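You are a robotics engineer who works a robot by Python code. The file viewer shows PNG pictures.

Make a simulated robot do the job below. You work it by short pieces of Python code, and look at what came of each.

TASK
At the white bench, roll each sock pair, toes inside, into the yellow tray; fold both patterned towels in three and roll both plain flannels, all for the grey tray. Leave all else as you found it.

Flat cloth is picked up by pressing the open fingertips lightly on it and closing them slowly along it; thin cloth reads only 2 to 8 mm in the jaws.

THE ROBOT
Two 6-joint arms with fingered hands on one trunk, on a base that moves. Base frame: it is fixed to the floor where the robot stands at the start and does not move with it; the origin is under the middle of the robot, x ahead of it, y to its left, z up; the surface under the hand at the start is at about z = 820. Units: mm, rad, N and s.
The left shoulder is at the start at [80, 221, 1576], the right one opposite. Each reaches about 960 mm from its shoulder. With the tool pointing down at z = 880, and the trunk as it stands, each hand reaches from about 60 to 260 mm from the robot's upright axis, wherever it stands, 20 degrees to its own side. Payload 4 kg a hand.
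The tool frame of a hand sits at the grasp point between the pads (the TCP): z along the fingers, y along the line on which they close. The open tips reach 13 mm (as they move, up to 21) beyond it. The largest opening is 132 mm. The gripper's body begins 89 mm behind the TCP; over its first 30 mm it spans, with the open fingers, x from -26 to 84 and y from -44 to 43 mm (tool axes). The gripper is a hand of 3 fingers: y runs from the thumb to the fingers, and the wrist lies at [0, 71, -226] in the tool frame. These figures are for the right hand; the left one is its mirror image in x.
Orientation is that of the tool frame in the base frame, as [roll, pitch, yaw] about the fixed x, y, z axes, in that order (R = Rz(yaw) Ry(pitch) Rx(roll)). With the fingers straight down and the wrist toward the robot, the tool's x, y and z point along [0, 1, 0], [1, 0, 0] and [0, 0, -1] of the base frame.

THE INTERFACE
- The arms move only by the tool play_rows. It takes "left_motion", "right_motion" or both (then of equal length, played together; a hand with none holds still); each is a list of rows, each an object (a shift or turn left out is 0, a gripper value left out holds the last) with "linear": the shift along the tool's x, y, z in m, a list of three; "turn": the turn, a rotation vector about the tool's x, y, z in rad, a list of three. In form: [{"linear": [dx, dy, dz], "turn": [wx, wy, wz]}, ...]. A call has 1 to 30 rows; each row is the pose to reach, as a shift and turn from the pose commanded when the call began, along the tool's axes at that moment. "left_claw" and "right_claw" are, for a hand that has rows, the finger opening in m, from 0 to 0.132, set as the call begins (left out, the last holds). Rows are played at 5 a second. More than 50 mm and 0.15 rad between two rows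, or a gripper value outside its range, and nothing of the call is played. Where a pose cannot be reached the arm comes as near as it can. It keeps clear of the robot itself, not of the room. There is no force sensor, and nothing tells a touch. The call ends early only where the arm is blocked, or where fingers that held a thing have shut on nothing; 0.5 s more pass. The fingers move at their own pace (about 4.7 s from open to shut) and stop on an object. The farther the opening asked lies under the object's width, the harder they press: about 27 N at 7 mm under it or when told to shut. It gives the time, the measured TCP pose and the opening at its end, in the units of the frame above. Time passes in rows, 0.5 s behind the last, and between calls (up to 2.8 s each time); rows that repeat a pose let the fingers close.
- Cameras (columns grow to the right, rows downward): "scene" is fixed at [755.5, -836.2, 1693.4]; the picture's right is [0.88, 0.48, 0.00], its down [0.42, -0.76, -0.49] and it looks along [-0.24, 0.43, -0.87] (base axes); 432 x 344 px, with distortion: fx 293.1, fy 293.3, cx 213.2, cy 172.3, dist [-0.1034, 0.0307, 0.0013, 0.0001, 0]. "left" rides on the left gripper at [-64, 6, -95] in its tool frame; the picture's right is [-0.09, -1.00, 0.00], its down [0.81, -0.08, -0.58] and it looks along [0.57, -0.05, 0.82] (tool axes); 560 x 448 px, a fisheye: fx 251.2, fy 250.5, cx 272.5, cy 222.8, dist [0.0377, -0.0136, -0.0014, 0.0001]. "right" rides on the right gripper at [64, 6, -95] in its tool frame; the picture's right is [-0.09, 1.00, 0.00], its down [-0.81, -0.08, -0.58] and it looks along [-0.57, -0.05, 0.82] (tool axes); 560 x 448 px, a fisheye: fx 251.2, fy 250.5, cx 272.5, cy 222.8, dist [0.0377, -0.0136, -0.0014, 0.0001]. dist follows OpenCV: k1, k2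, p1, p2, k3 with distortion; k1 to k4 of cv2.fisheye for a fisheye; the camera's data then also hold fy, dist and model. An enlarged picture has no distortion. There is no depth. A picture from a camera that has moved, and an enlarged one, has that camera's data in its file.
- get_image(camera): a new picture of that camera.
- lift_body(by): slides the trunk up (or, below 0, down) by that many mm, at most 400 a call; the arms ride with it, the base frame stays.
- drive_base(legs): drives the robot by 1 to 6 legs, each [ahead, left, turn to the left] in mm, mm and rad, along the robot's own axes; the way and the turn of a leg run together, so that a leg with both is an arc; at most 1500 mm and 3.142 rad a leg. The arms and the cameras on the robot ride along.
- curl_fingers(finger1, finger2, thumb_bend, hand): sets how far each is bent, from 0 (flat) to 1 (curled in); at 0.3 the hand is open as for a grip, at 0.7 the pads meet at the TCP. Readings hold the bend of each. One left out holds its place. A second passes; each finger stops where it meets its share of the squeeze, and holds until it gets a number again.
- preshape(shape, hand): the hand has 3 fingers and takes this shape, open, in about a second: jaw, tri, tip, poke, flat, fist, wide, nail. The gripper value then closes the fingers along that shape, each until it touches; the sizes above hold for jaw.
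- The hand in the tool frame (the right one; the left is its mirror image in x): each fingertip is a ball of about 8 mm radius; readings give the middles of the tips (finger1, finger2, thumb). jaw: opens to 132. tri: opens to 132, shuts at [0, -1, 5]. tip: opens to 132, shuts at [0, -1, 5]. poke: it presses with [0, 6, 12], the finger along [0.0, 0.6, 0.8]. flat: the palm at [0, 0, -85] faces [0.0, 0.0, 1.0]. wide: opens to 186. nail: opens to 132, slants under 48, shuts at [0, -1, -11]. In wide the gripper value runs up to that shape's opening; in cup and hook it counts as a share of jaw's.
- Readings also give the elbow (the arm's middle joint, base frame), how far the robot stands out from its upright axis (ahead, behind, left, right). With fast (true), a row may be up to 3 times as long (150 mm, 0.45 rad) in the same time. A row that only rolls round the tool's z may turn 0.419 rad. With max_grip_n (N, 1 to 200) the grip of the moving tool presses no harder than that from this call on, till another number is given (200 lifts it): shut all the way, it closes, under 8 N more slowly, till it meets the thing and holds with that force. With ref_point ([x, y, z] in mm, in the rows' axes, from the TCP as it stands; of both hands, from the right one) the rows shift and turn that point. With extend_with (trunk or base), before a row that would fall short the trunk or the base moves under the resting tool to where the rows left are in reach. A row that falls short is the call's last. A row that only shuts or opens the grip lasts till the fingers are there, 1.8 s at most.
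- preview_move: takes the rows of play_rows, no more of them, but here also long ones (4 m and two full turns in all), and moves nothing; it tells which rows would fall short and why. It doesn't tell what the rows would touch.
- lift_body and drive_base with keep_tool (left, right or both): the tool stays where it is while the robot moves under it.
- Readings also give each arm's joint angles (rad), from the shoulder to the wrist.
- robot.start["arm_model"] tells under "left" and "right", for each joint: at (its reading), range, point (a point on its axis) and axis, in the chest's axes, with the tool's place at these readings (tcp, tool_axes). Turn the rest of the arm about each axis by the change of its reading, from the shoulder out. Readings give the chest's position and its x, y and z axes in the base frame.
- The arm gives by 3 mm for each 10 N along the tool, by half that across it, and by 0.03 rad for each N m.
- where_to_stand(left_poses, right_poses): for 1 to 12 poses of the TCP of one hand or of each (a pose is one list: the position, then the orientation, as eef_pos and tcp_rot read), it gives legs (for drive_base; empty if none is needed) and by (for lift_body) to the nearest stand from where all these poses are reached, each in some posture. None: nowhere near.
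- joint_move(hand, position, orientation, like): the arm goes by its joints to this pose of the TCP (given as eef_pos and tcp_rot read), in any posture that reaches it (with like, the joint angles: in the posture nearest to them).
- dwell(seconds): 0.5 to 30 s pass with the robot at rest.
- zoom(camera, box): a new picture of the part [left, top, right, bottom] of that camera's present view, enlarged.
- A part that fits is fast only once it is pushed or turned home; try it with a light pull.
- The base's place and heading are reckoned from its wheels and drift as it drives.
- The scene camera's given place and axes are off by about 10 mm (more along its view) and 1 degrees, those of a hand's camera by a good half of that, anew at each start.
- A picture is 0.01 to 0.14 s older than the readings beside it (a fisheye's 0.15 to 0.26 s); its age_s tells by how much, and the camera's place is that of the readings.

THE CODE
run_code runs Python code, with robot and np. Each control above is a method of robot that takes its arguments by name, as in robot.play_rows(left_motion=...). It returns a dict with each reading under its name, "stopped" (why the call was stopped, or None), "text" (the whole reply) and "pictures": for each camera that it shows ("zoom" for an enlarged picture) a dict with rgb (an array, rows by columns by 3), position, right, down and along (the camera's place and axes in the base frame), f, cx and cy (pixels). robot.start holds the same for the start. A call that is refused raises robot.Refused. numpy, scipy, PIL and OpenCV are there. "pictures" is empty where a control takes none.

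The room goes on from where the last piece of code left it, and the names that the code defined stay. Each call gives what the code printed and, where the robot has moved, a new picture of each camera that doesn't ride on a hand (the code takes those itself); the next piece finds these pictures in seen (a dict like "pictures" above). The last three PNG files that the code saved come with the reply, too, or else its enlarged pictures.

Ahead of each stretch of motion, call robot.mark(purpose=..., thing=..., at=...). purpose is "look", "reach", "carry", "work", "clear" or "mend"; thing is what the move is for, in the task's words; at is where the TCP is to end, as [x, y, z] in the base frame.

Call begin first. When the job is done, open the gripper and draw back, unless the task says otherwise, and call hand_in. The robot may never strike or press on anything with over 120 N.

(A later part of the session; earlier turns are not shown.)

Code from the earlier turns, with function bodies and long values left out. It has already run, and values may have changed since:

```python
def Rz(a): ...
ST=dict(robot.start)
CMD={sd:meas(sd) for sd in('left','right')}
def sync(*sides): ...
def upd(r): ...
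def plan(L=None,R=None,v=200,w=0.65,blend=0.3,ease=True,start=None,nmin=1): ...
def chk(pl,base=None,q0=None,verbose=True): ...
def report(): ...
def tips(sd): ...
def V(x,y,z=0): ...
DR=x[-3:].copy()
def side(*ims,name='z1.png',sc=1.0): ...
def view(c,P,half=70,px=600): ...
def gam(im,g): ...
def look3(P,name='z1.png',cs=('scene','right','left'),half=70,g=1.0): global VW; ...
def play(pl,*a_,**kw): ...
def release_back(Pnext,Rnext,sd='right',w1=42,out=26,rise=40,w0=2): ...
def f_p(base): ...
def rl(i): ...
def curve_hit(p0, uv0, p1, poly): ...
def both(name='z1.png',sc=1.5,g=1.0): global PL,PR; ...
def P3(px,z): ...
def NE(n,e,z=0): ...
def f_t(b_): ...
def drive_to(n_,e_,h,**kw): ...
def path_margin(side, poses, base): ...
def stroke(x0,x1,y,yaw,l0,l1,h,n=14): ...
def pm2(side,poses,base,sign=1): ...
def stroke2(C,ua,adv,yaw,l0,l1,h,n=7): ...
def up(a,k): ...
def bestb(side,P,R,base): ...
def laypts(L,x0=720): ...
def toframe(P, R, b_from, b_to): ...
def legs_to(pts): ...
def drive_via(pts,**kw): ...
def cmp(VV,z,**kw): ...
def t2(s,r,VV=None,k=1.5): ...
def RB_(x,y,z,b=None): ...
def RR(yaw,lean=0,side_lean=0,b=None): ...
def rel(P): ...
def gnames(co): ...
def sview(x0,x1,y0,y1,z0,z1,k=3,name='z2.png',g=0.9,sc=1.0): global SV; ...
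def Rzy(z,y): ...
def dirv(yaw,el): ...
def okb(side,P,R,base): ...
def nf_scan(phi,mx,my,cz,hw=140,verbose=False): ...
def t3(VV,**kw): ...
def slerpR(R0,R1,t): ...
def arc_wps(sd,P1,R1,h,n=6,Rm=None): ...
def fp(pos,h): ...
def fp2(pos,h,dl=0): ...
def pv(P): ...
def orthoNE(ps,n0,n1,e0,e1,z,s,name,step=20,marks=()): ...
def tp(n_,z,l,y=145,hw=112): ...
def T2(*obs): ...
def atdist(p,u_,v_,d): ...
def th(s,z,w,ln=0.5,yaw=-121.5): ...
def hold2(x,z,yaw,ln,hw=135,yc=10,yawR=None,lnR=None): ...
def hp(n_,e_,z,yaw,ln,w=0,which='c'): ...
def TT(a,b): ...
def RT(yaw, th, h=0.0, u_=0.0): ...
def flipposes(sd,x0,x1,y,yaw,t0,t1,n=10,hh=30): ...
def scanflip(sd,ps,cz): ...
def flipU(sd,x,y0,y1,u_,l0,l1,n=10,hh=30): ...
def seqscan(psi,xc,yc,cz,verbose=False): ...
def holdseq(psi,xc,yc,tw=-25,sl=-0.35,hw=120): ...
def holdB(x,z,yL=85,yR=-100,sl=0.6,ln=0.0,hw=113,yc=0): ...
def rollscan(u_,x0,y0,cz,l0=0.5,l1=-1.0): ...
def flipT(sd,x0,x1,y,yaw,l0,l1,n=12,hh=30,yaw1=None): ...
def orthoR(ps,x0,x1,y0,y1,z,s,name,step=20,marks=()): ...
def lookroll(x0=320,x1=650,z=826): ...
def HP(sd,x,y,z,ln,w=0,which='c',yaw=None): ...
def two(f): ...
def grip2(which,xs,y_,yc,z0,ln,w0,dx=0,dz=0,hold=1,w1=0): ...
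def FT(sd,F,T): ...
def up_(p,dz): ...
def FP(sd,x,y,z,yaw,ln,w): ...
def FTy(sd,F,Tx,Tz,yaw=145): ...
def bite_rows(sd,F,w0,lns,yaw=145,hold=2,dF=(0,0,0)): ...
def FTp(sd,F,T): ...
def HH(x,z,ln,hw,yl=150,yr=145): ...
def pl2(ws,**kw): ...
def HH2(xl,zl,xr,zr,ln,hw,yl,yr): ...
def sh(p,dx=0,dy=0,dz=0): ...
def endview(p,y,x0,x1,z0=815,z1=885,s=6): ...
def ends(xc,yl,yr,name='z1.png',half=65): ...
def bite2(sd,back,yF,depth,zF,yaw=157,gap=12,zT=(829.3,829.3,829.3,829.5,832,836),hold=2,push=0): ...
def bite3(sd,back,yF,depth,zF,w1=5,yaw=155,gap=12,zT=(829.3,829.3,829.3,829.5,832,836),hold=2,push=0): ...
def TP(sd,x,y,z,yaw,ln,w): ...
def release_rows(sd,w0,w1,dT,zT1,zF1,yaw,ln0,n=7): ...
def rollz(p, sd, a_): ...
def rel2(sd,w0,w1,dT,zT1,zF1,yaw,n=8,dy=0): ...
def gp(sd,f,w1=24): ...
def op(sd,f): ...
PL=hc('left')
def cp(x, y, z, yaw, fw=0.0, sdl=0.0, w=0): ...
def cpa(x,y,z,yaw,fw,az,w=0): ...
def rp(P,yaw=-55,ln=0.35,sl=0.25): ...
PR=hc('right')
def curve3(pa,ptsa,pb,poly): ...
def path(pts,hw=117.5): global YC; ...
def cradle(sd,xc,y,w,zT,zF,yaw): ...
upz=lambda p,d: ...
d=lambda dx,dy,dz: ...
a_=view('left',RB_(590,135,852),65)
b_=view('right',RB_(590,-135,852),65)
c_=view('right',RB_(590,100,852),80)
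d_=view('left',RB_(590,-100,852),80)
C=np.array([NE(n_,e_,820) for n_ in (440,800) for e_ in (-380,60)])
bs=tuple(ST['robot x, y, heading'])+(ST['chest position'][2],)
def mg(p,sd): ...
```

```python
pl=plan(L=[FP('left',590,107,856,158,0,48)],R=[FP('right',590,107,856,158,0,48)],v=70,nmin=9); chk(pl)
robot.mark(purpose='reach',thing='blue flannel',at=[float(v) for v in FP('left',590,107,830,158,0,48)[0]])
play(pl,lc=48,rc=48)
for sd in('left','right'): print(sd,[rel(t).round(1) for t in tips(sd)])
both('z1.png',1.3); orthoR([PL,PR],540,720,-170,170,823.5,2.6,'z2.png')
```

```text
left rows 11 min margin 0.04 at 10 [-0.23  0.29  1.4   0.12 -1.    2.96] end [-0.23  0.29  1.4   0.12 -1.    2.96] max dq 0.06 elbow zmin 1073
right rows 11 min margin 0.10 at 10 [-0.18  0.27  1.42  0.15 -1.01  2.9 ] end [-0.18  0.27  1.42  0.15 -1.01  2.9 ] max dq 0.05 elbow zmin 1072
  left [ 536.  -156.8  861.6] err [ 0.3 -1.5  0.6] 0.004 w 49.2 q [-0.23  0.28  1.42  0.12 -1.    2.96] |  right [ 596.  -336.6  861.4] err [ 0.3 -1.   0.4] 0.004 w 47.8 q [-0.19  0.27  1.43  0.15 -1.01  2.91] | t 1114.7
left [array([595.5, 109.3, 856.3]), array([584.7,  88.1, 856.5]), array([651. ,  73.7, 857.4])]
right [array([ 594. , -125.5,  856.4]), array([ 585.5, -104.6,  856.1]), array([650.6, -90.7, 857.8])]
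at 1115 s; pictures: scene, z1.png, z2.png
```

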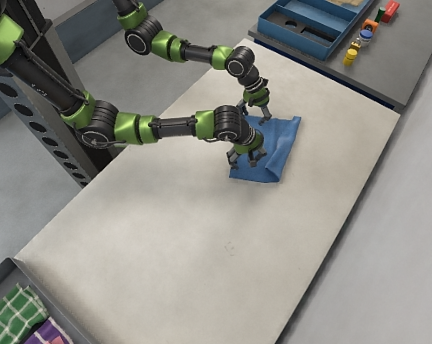

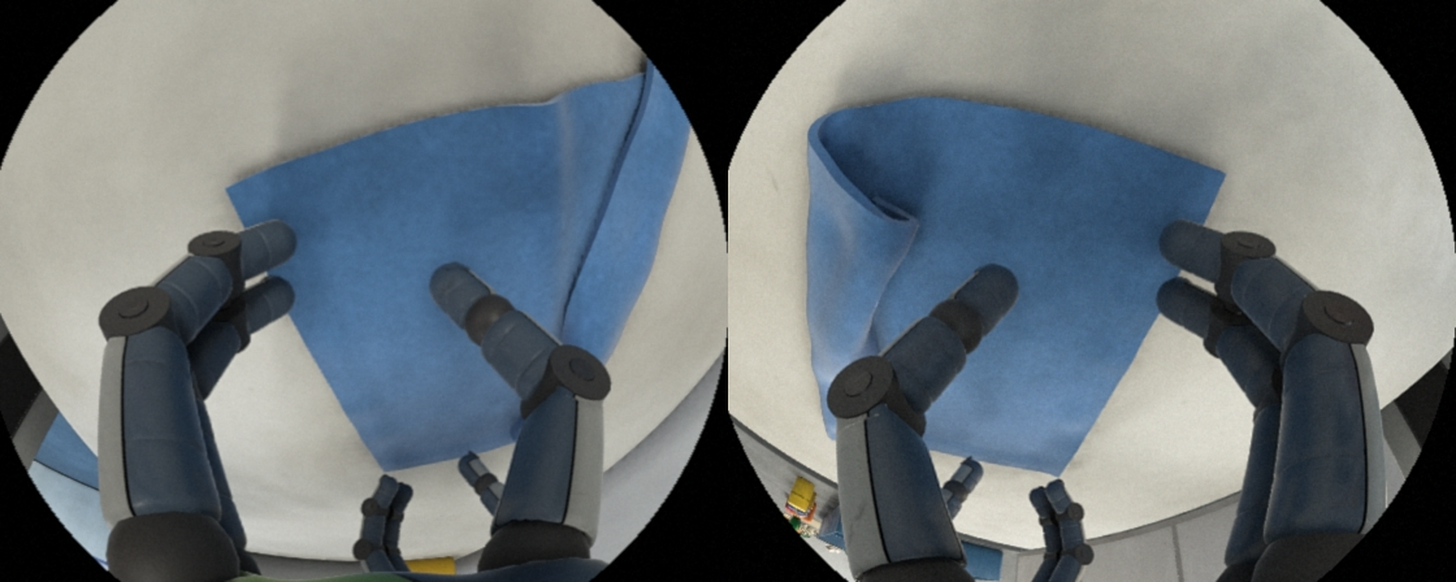

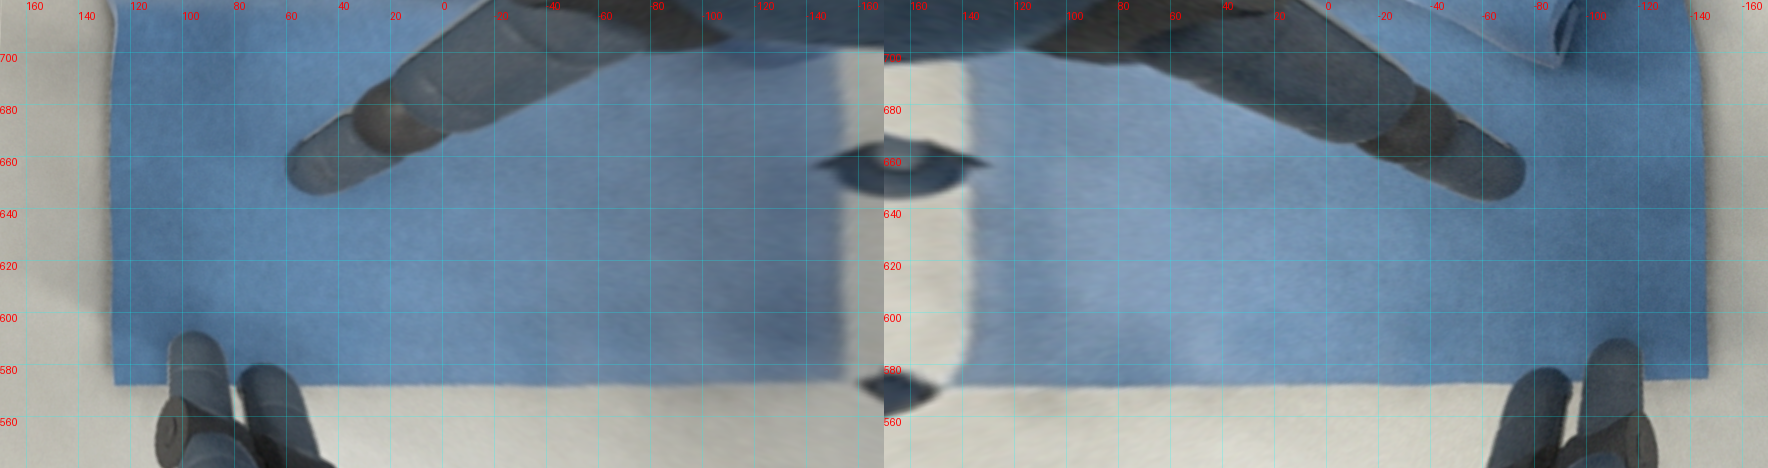

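```python
YC=-9
xf={'left':587.5,'right':589.5}
p0={sd:FP(sd,xf[sd],106,829.8,158,-0.012,48) for sd in xf}
pl=plan(L=[p0['left']],R=[p0['right']],v=60)
n=9
for sd in xf:
    pl[sd]=pl[sd]+[p0[sd]]
chk(pl); play(pl)
rows={sd:[FP(sd,xf[sd]+37*i/n,106-2*i/n,829.8,158,-0.012,48*(1-i/n)) for i in range(1,n+1)] for sd in xf}
for sd in rows: rows[sd]+= [rows[sd][-1]]*2
chk(rows)
play(rows,lc=0,rc=0)
for sd in('left','right'): print(sd,[rel(t).round(1) for t in tips(sd)])
both('z1.png',1.3); orthoR([PL,PR],540,720,-170,170,828,2.6,'z2.png'); look3(RB_(630,-9,830),'z3.png',half=110)
```

```text
left rows 6 min margin 0.05 at 4 [-0.24  0.29  1.32  0.12 -0.93  2.96] end [-0.24  0.29  1.32  0.12 -0.93  2.96] max dq 0.03 elbow zmin 1085
right rows 6 min margin 0.10 at 0 [-0.18  0.28  1.41  0.15 -1.    2.91] end [-0.18  0.28  1.33  0.16 -0.94  2.89] max dq 0.03 elbow zmin 1083
  left [ 535.7 -159.6  837.6] err [ 1.2 -0.7  3.2] 0.008 w 47.0 q [-0.23  0.29  1.33  0.11 -0.94  2.96] |  right [ 595.9 -337.4  836.9] err [ 0.2 -0.7  2.5] 0.008 w 48.0 q [-0.18  0.28  1.34  0.16 -0.95  2.89] | t 1116.5
left rows 11 min margin 0.05 at 0 [-0.23  0.3   1.3   0.12 -0.93  2.95] end [-0.21  0.34  1.25  0.13 -0.92  2.93] max dq 0.01 elbow zmin 1087
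right rows 11 min margin 0.11 at 0 [-0.18  0.29  1.32  0.16 -0.94  2.89] end [-0.16  0.33  1.27  0.17 -0.93  2.86] max dq 0.01 elbow zmin 1086
  left [ 546.9 -149.6  837.6] err [ 0.6 -2.   2.9] 0.006 w 2.4 q [-0.22  0.33  1.28  0.13 -0.92  2.93] |  right [ 611.6 -338.1  837.9] err [-0.3  0.5  3.2] 0.010 w 0.0 q [-0.17  0.32  1.29  0.18 -0.94  2.87] | t 1119.4
left [array([628.3, 104.4, 834. ]), array([622.4,  81.2, 833. ]), array([641.9,  85.6, 833. ])]
right [array([ 634.4, -122.3,  831.7]), array([625.6, -99.1, 832.2]), array([ 646.7, -104.2,  832.5])]
at 1120 s; pictures: scene, z1.png, z2.png, z3.png
```

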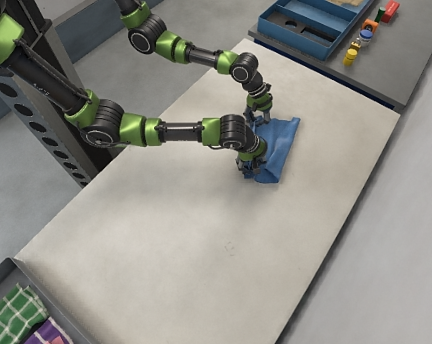

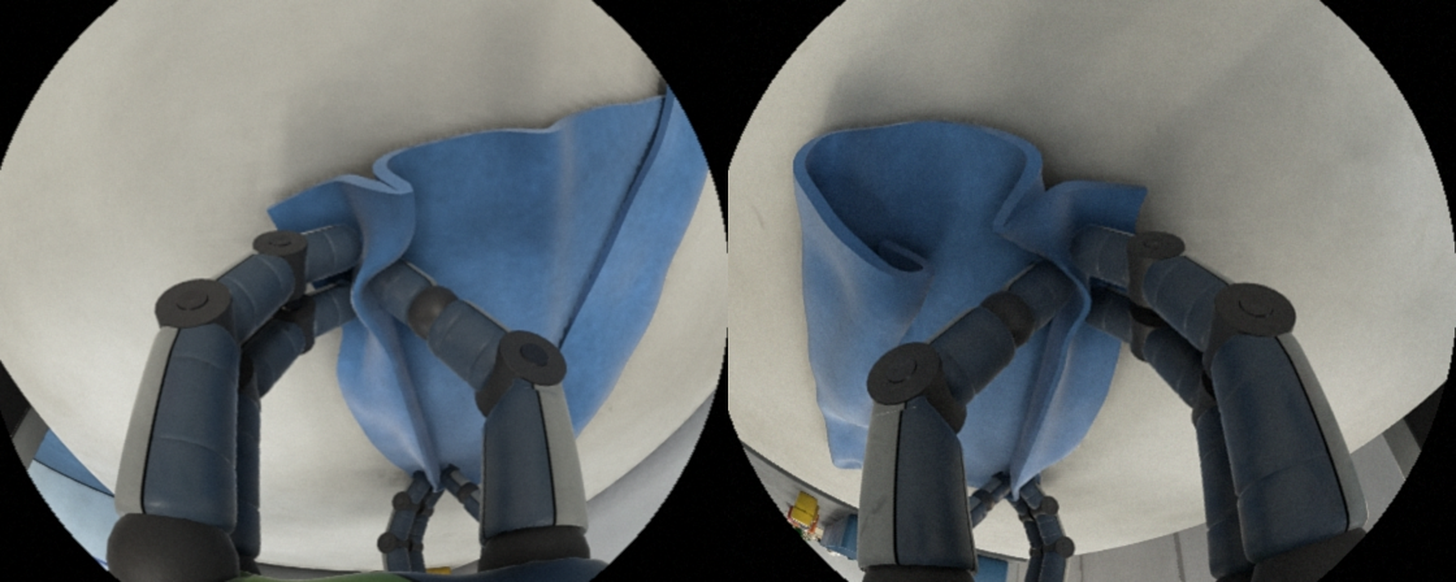

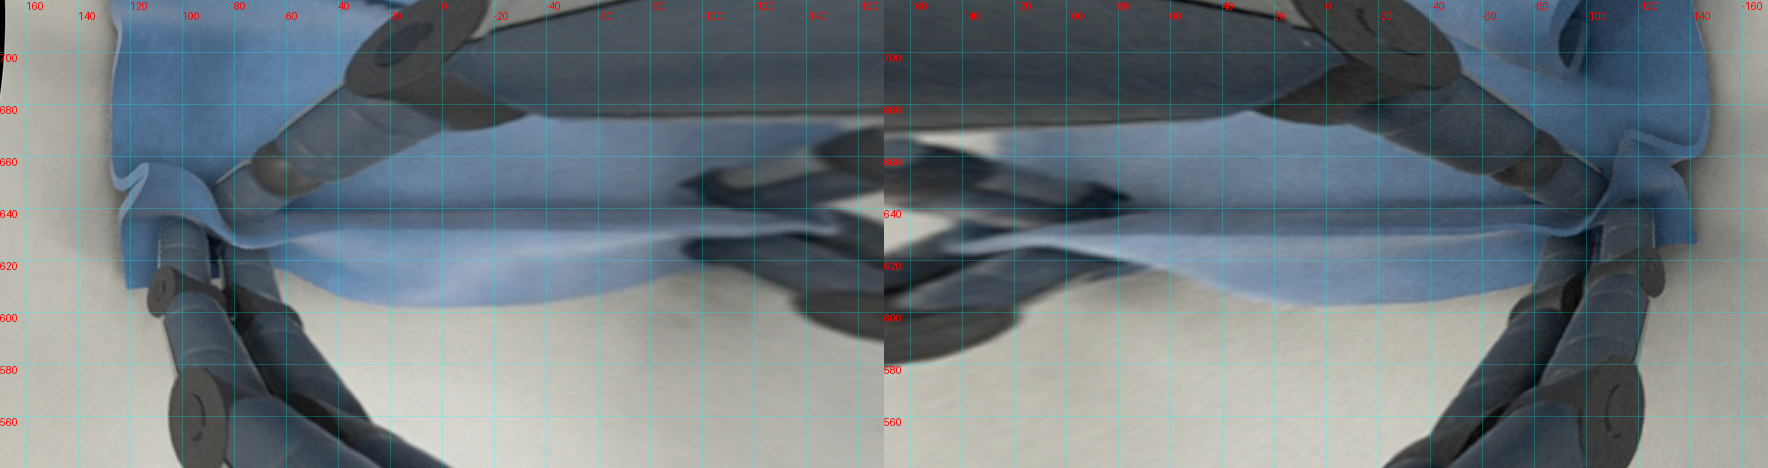

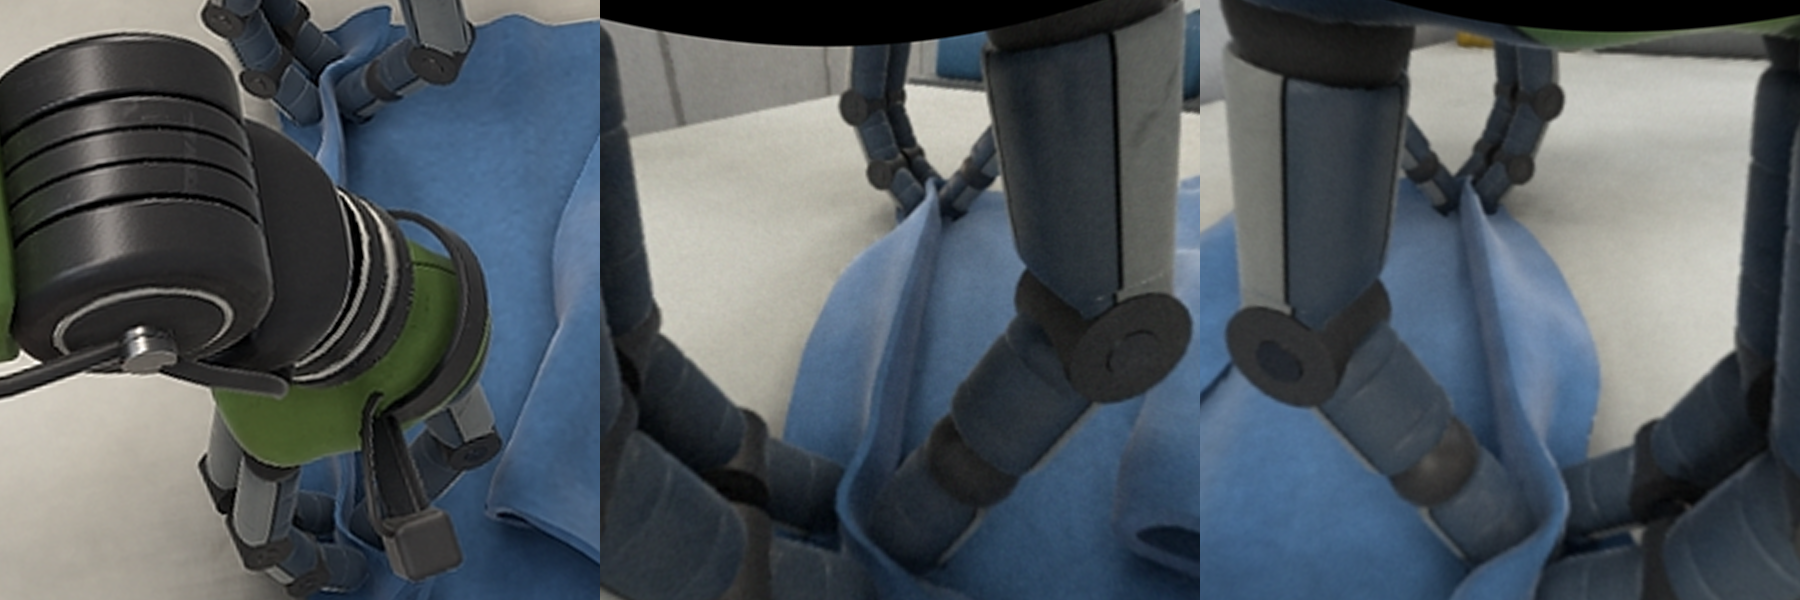

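```python
c={sd:rel(CMD[sd][0]+CMD[sd][1]@V(0,0,5)) for sd in CMD}; print(c)
hw=101.5
ws=[HH2(632,850,634,850,0.03,hw,157,157),HH(615,915,.25,hw,156,156),HH(570,1005,.48,hw,155,155),HH(525,1075,.62,hw,155,155)]
pl=pl2(ws,v=130,w=.5); chk(pl)
robot.mark(purpose='work',thing='blue flannel',at=[float(v) for v in pl['left'][-1][0]])
play(pl)
both('z1.png',1.3); look3(RB_(530,-9,980),'z2.png',half=190)
```

```text
{'left': array([632.01182882,  91.97181146, 829.7040023 ]), 'right': array([ 634.01182882, -110.03491459,  829.7040023 ])}
left rows 13 min margin 0.08 at 0 [-0.21  0.33  1.28  0.14 -0.92  2.92] end [-0.18 -0.16  2.34  0.32 -0.89  2.87] max dq 0.14 elbow zmin 1057
right rows 13 min margin 0.14 at 0 [-0.16  0.32  1.29  0.18 -0.93  2.86] end [-0.09 -0.17  2.35  0.42 -0.92  2.79] max dq 0.14 elbow zmin 1057
  left [ 442.  -182.5 1078.8] err [ 0.4 -2.  -0.3] 0.002 w 1.9 q [-0.18 -0.17  2.35  0.31 -0.89  2.88] |  right [ 505.7 -375.5 1078.5] err [-0.7  0.  -0.6] 0.003 w 0.0 q [-0.1  -0.18  2.36  0.41 -0.92  2.8 ] | t 1122.8
at 1125 s; pictures: scene, z1.png, z2.png
```

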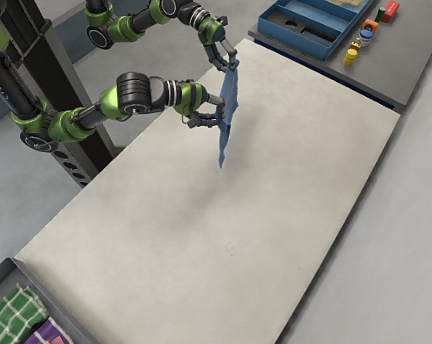

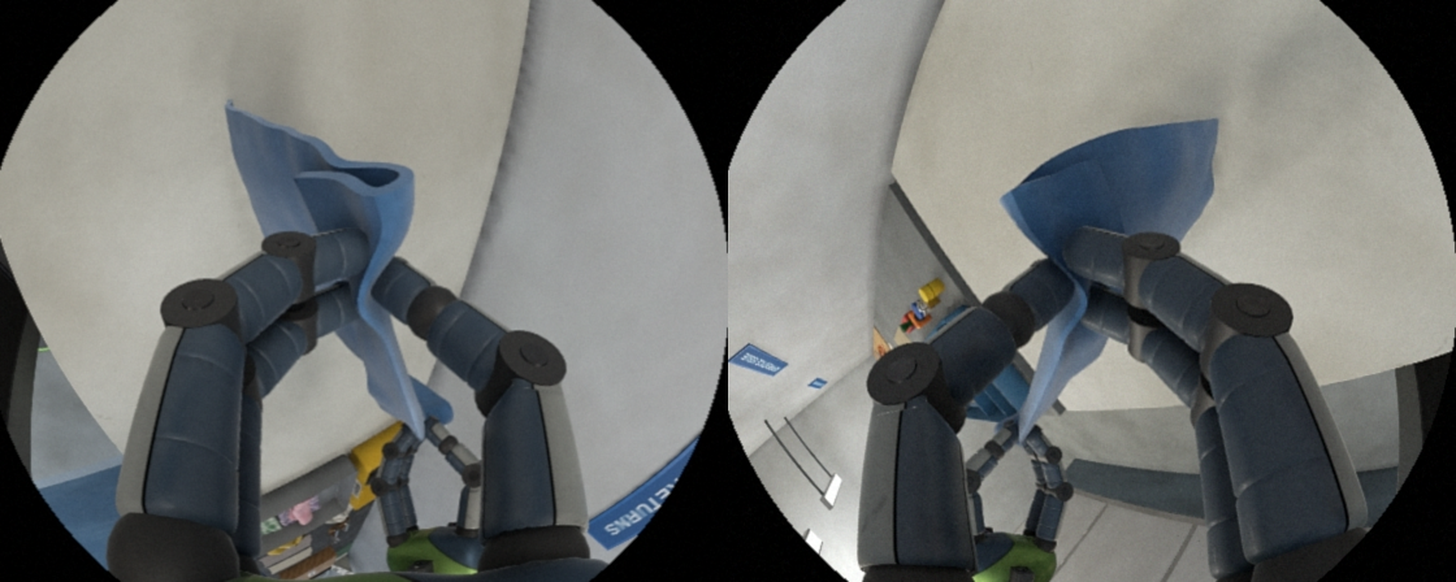

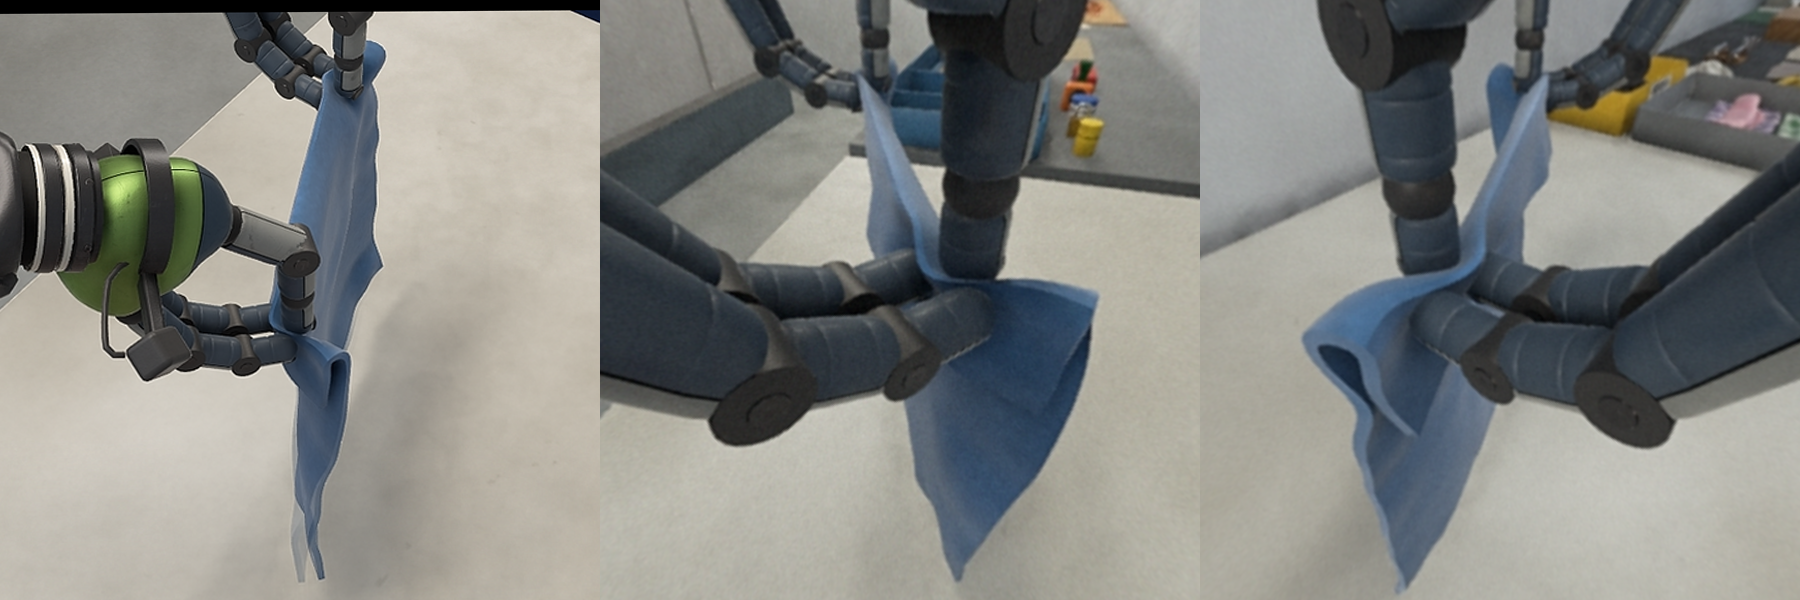

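```python
ws=[HH(533,1040,.62,hw,156,156),HH(570,997,.62,hw,157,157),HH(622,944,.65,hw,160,160),HH(680,896,.7,hw,163,163),HH(728,868,.8,hw,165,165)]
pl=pl2(ws,v=110,w=.5); chk(pl)
robot.mark(purpose='work',thing='blue flannel',at=[float(v) for v in pl['left'][-1][0]])
play(pl)
lookroll(500,780,824); look3(RB_(725,-9,845),'z1.png',half=90)
```

```text
left rows 16 min margin 0.13 at 0 [-0.18 -0.17  2.33  0.32 -0.88  2.87] end [-0.17  0.22  1.17  2.43 -0.14  0.7 ] max dq 0.82 elbow zmin 1057
right rows 16 min margin 0.22 at 0 [-0.09 -0.18  2.34  0.42 -0.91  2.78] end [-0.11  0.21  1.18  2.17 -0.18  0.95] max dq 0.57 elbow zmin 1057
  left [ 634.2 -120.1  871.4] err [ 0.6 -3.1 -0.1] 0.003 w 1.9 q [-0.17  0.21  1.19  2.4  -0.14  0.73] |  right [ 697.9 -311.3  870.9] err [-0.4  0.1 -0.6] 0.003 w 0.0 q [-0.12  0.2   1.2   2.16 -0.17  0.96] | t 1129.4
(546, 601, 3)
at 1129 s; pictures: scene, z3.png, z2.png, z1.png
```

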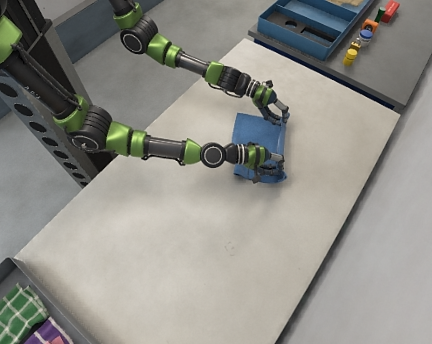

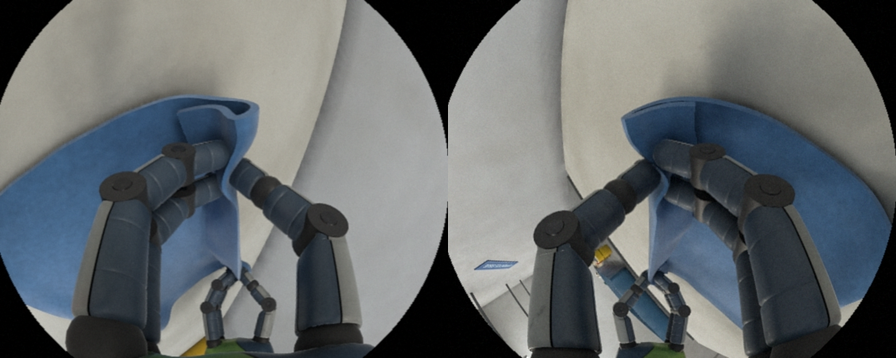

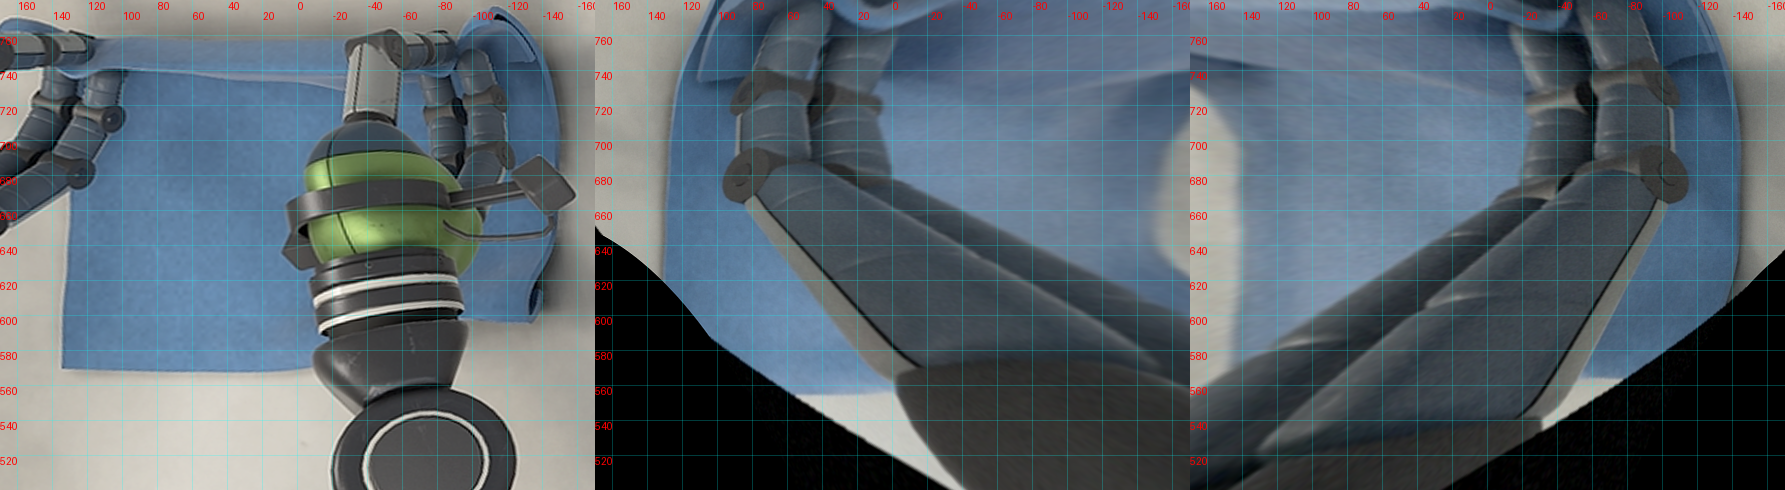

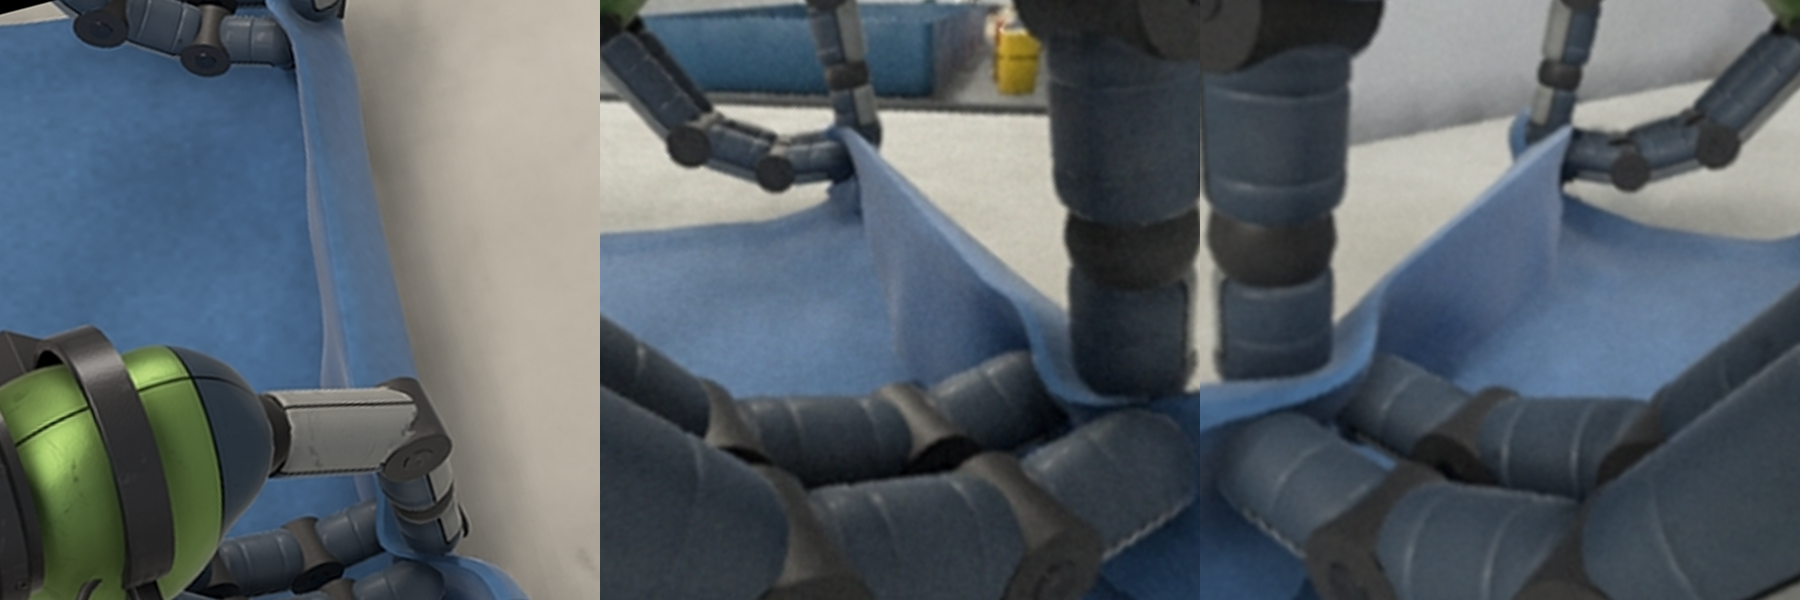

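```python
look3(RB_(600,-110,828),'z1.png',half=80,g=0.8)
a_=view('left',RB_(590,-60,828),130); side(gam(a_['rgb'],.8),name='z2.png')
```

```text
at 1129 s; pictures: z1.png, z2.png
```

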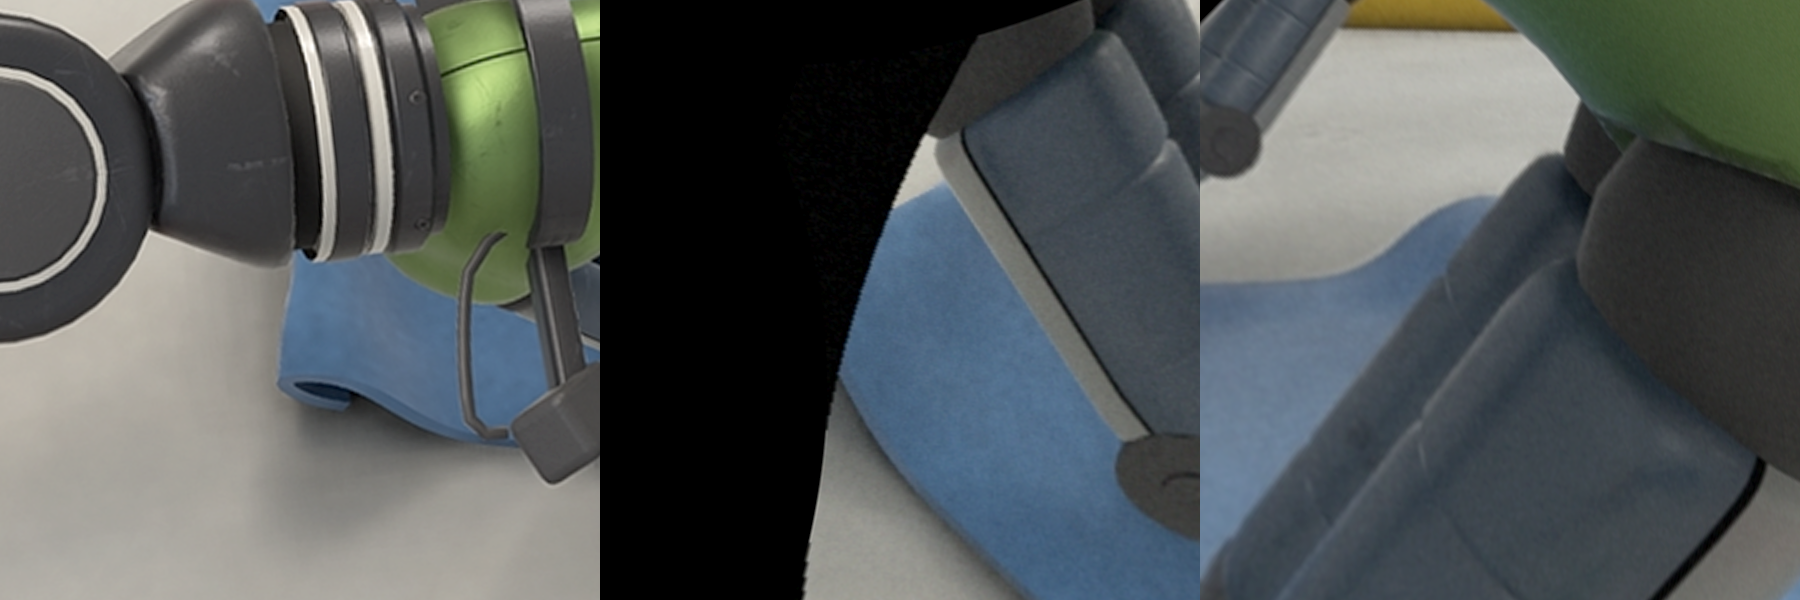

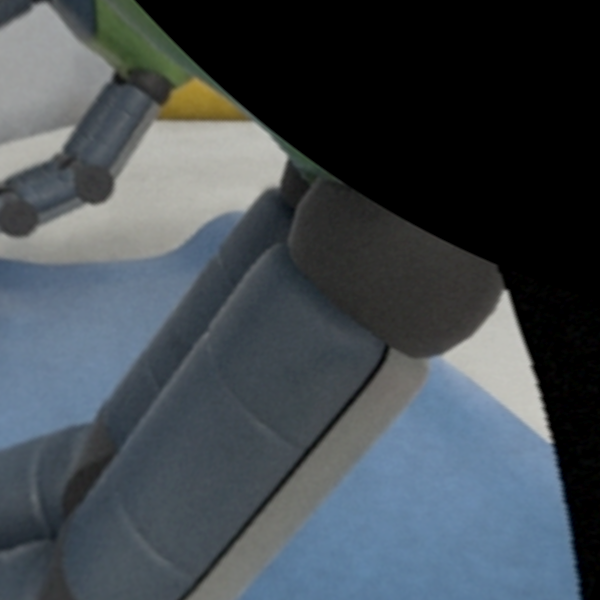

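```python
robot.mark(purpose='mend',thing='blue flannel',at=[float(v) for v in RB_(798,92,868)])
keep={sd:(rel(CMD[sd][0]),Rz(-ST['robot x, y, heading'][2])@CMD[sd][1]) for sd in CMD}
r=upd(robot.drive_base(legs=[[70,0,0]])); sync(); print(r['stopped'],ST['robot x, y, heading'])
report()
lookroll(500,780,824); look3(RB_(590,-110,828),'z1.png',half=80,g=0.8)
```

```text
None [38.1, -408.7, 0.32]
  left [700.9 -97.2 871.6] err [0. 0. 0.] 0.000 w 1.9 q [-0.17  0.21  1.19  2.4  -0.14  0.73] |  right [ 764.5 -288.6  871.6] err [0. 0. 0.] 0.000 w 0.0 q [-0.12  0.2   1.2   2.16 -0.17  0.96] | t 1131.4
(553, 600, 3)
at 1132 s; pictures: scene, z3.png, z2.png, z1.png
```

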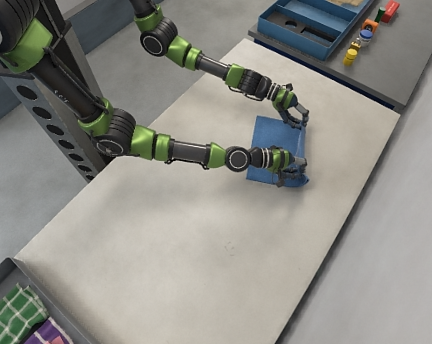

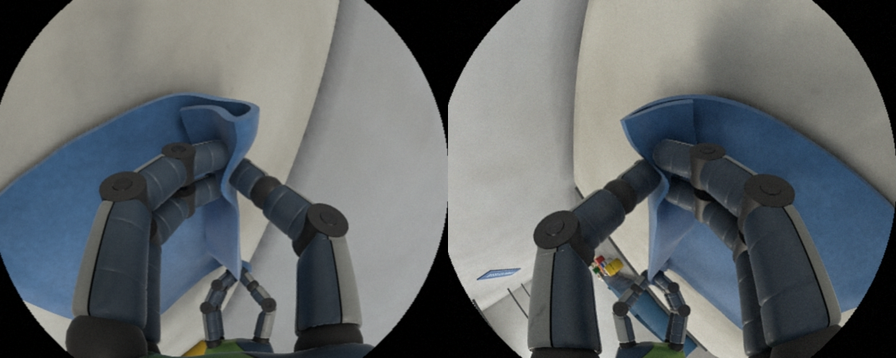

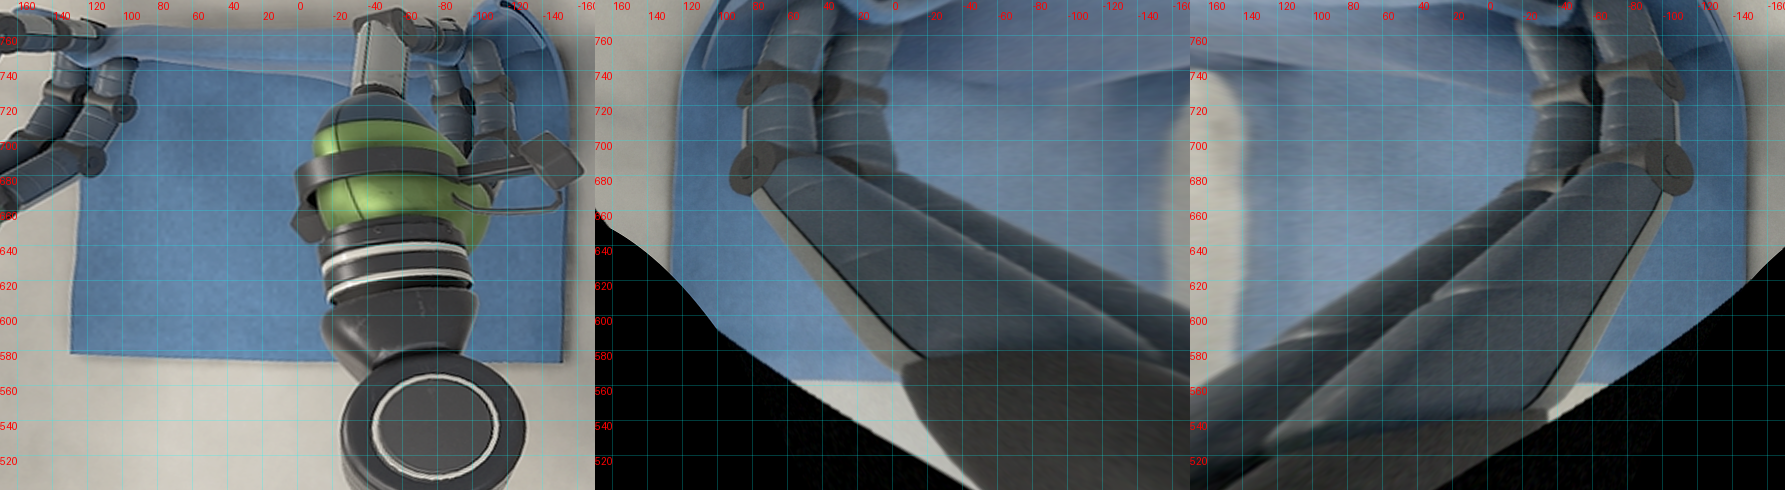

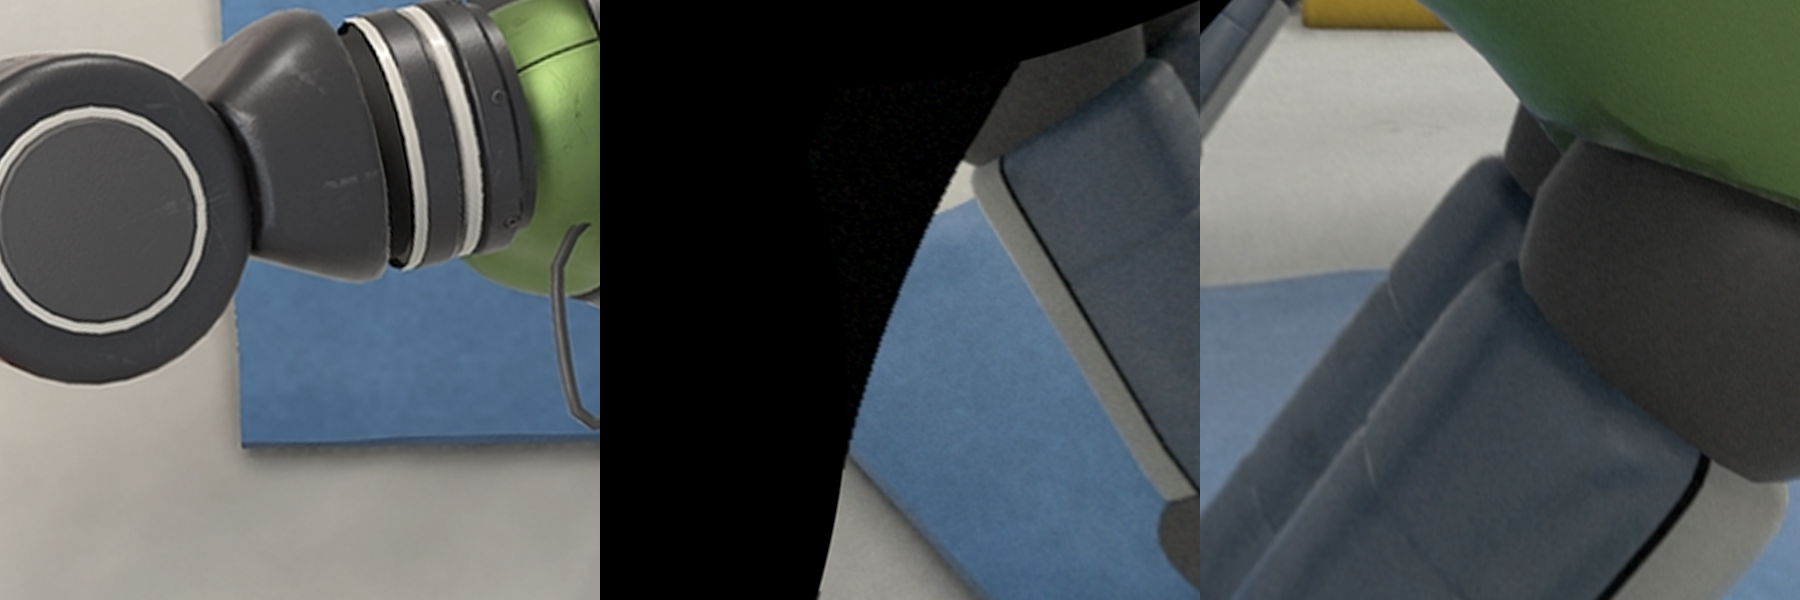

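```python
DR[:2]+=(RB_(-13,0,0)-RB_(0,0,0))[:2]
look3(RB_(728,-125,850),'z1.png',half=55,g=0.7); VWr=VW
look3(RB_(728,108,850),'z2.png',half=55,g=0.7); VWl=VW
look3(RB_(722,-9,845),'z3.png',half=70,g=0.7); VWm=VW
```

```text
at 1132 s; pictures: z1.png, z2.png, z3.png
```

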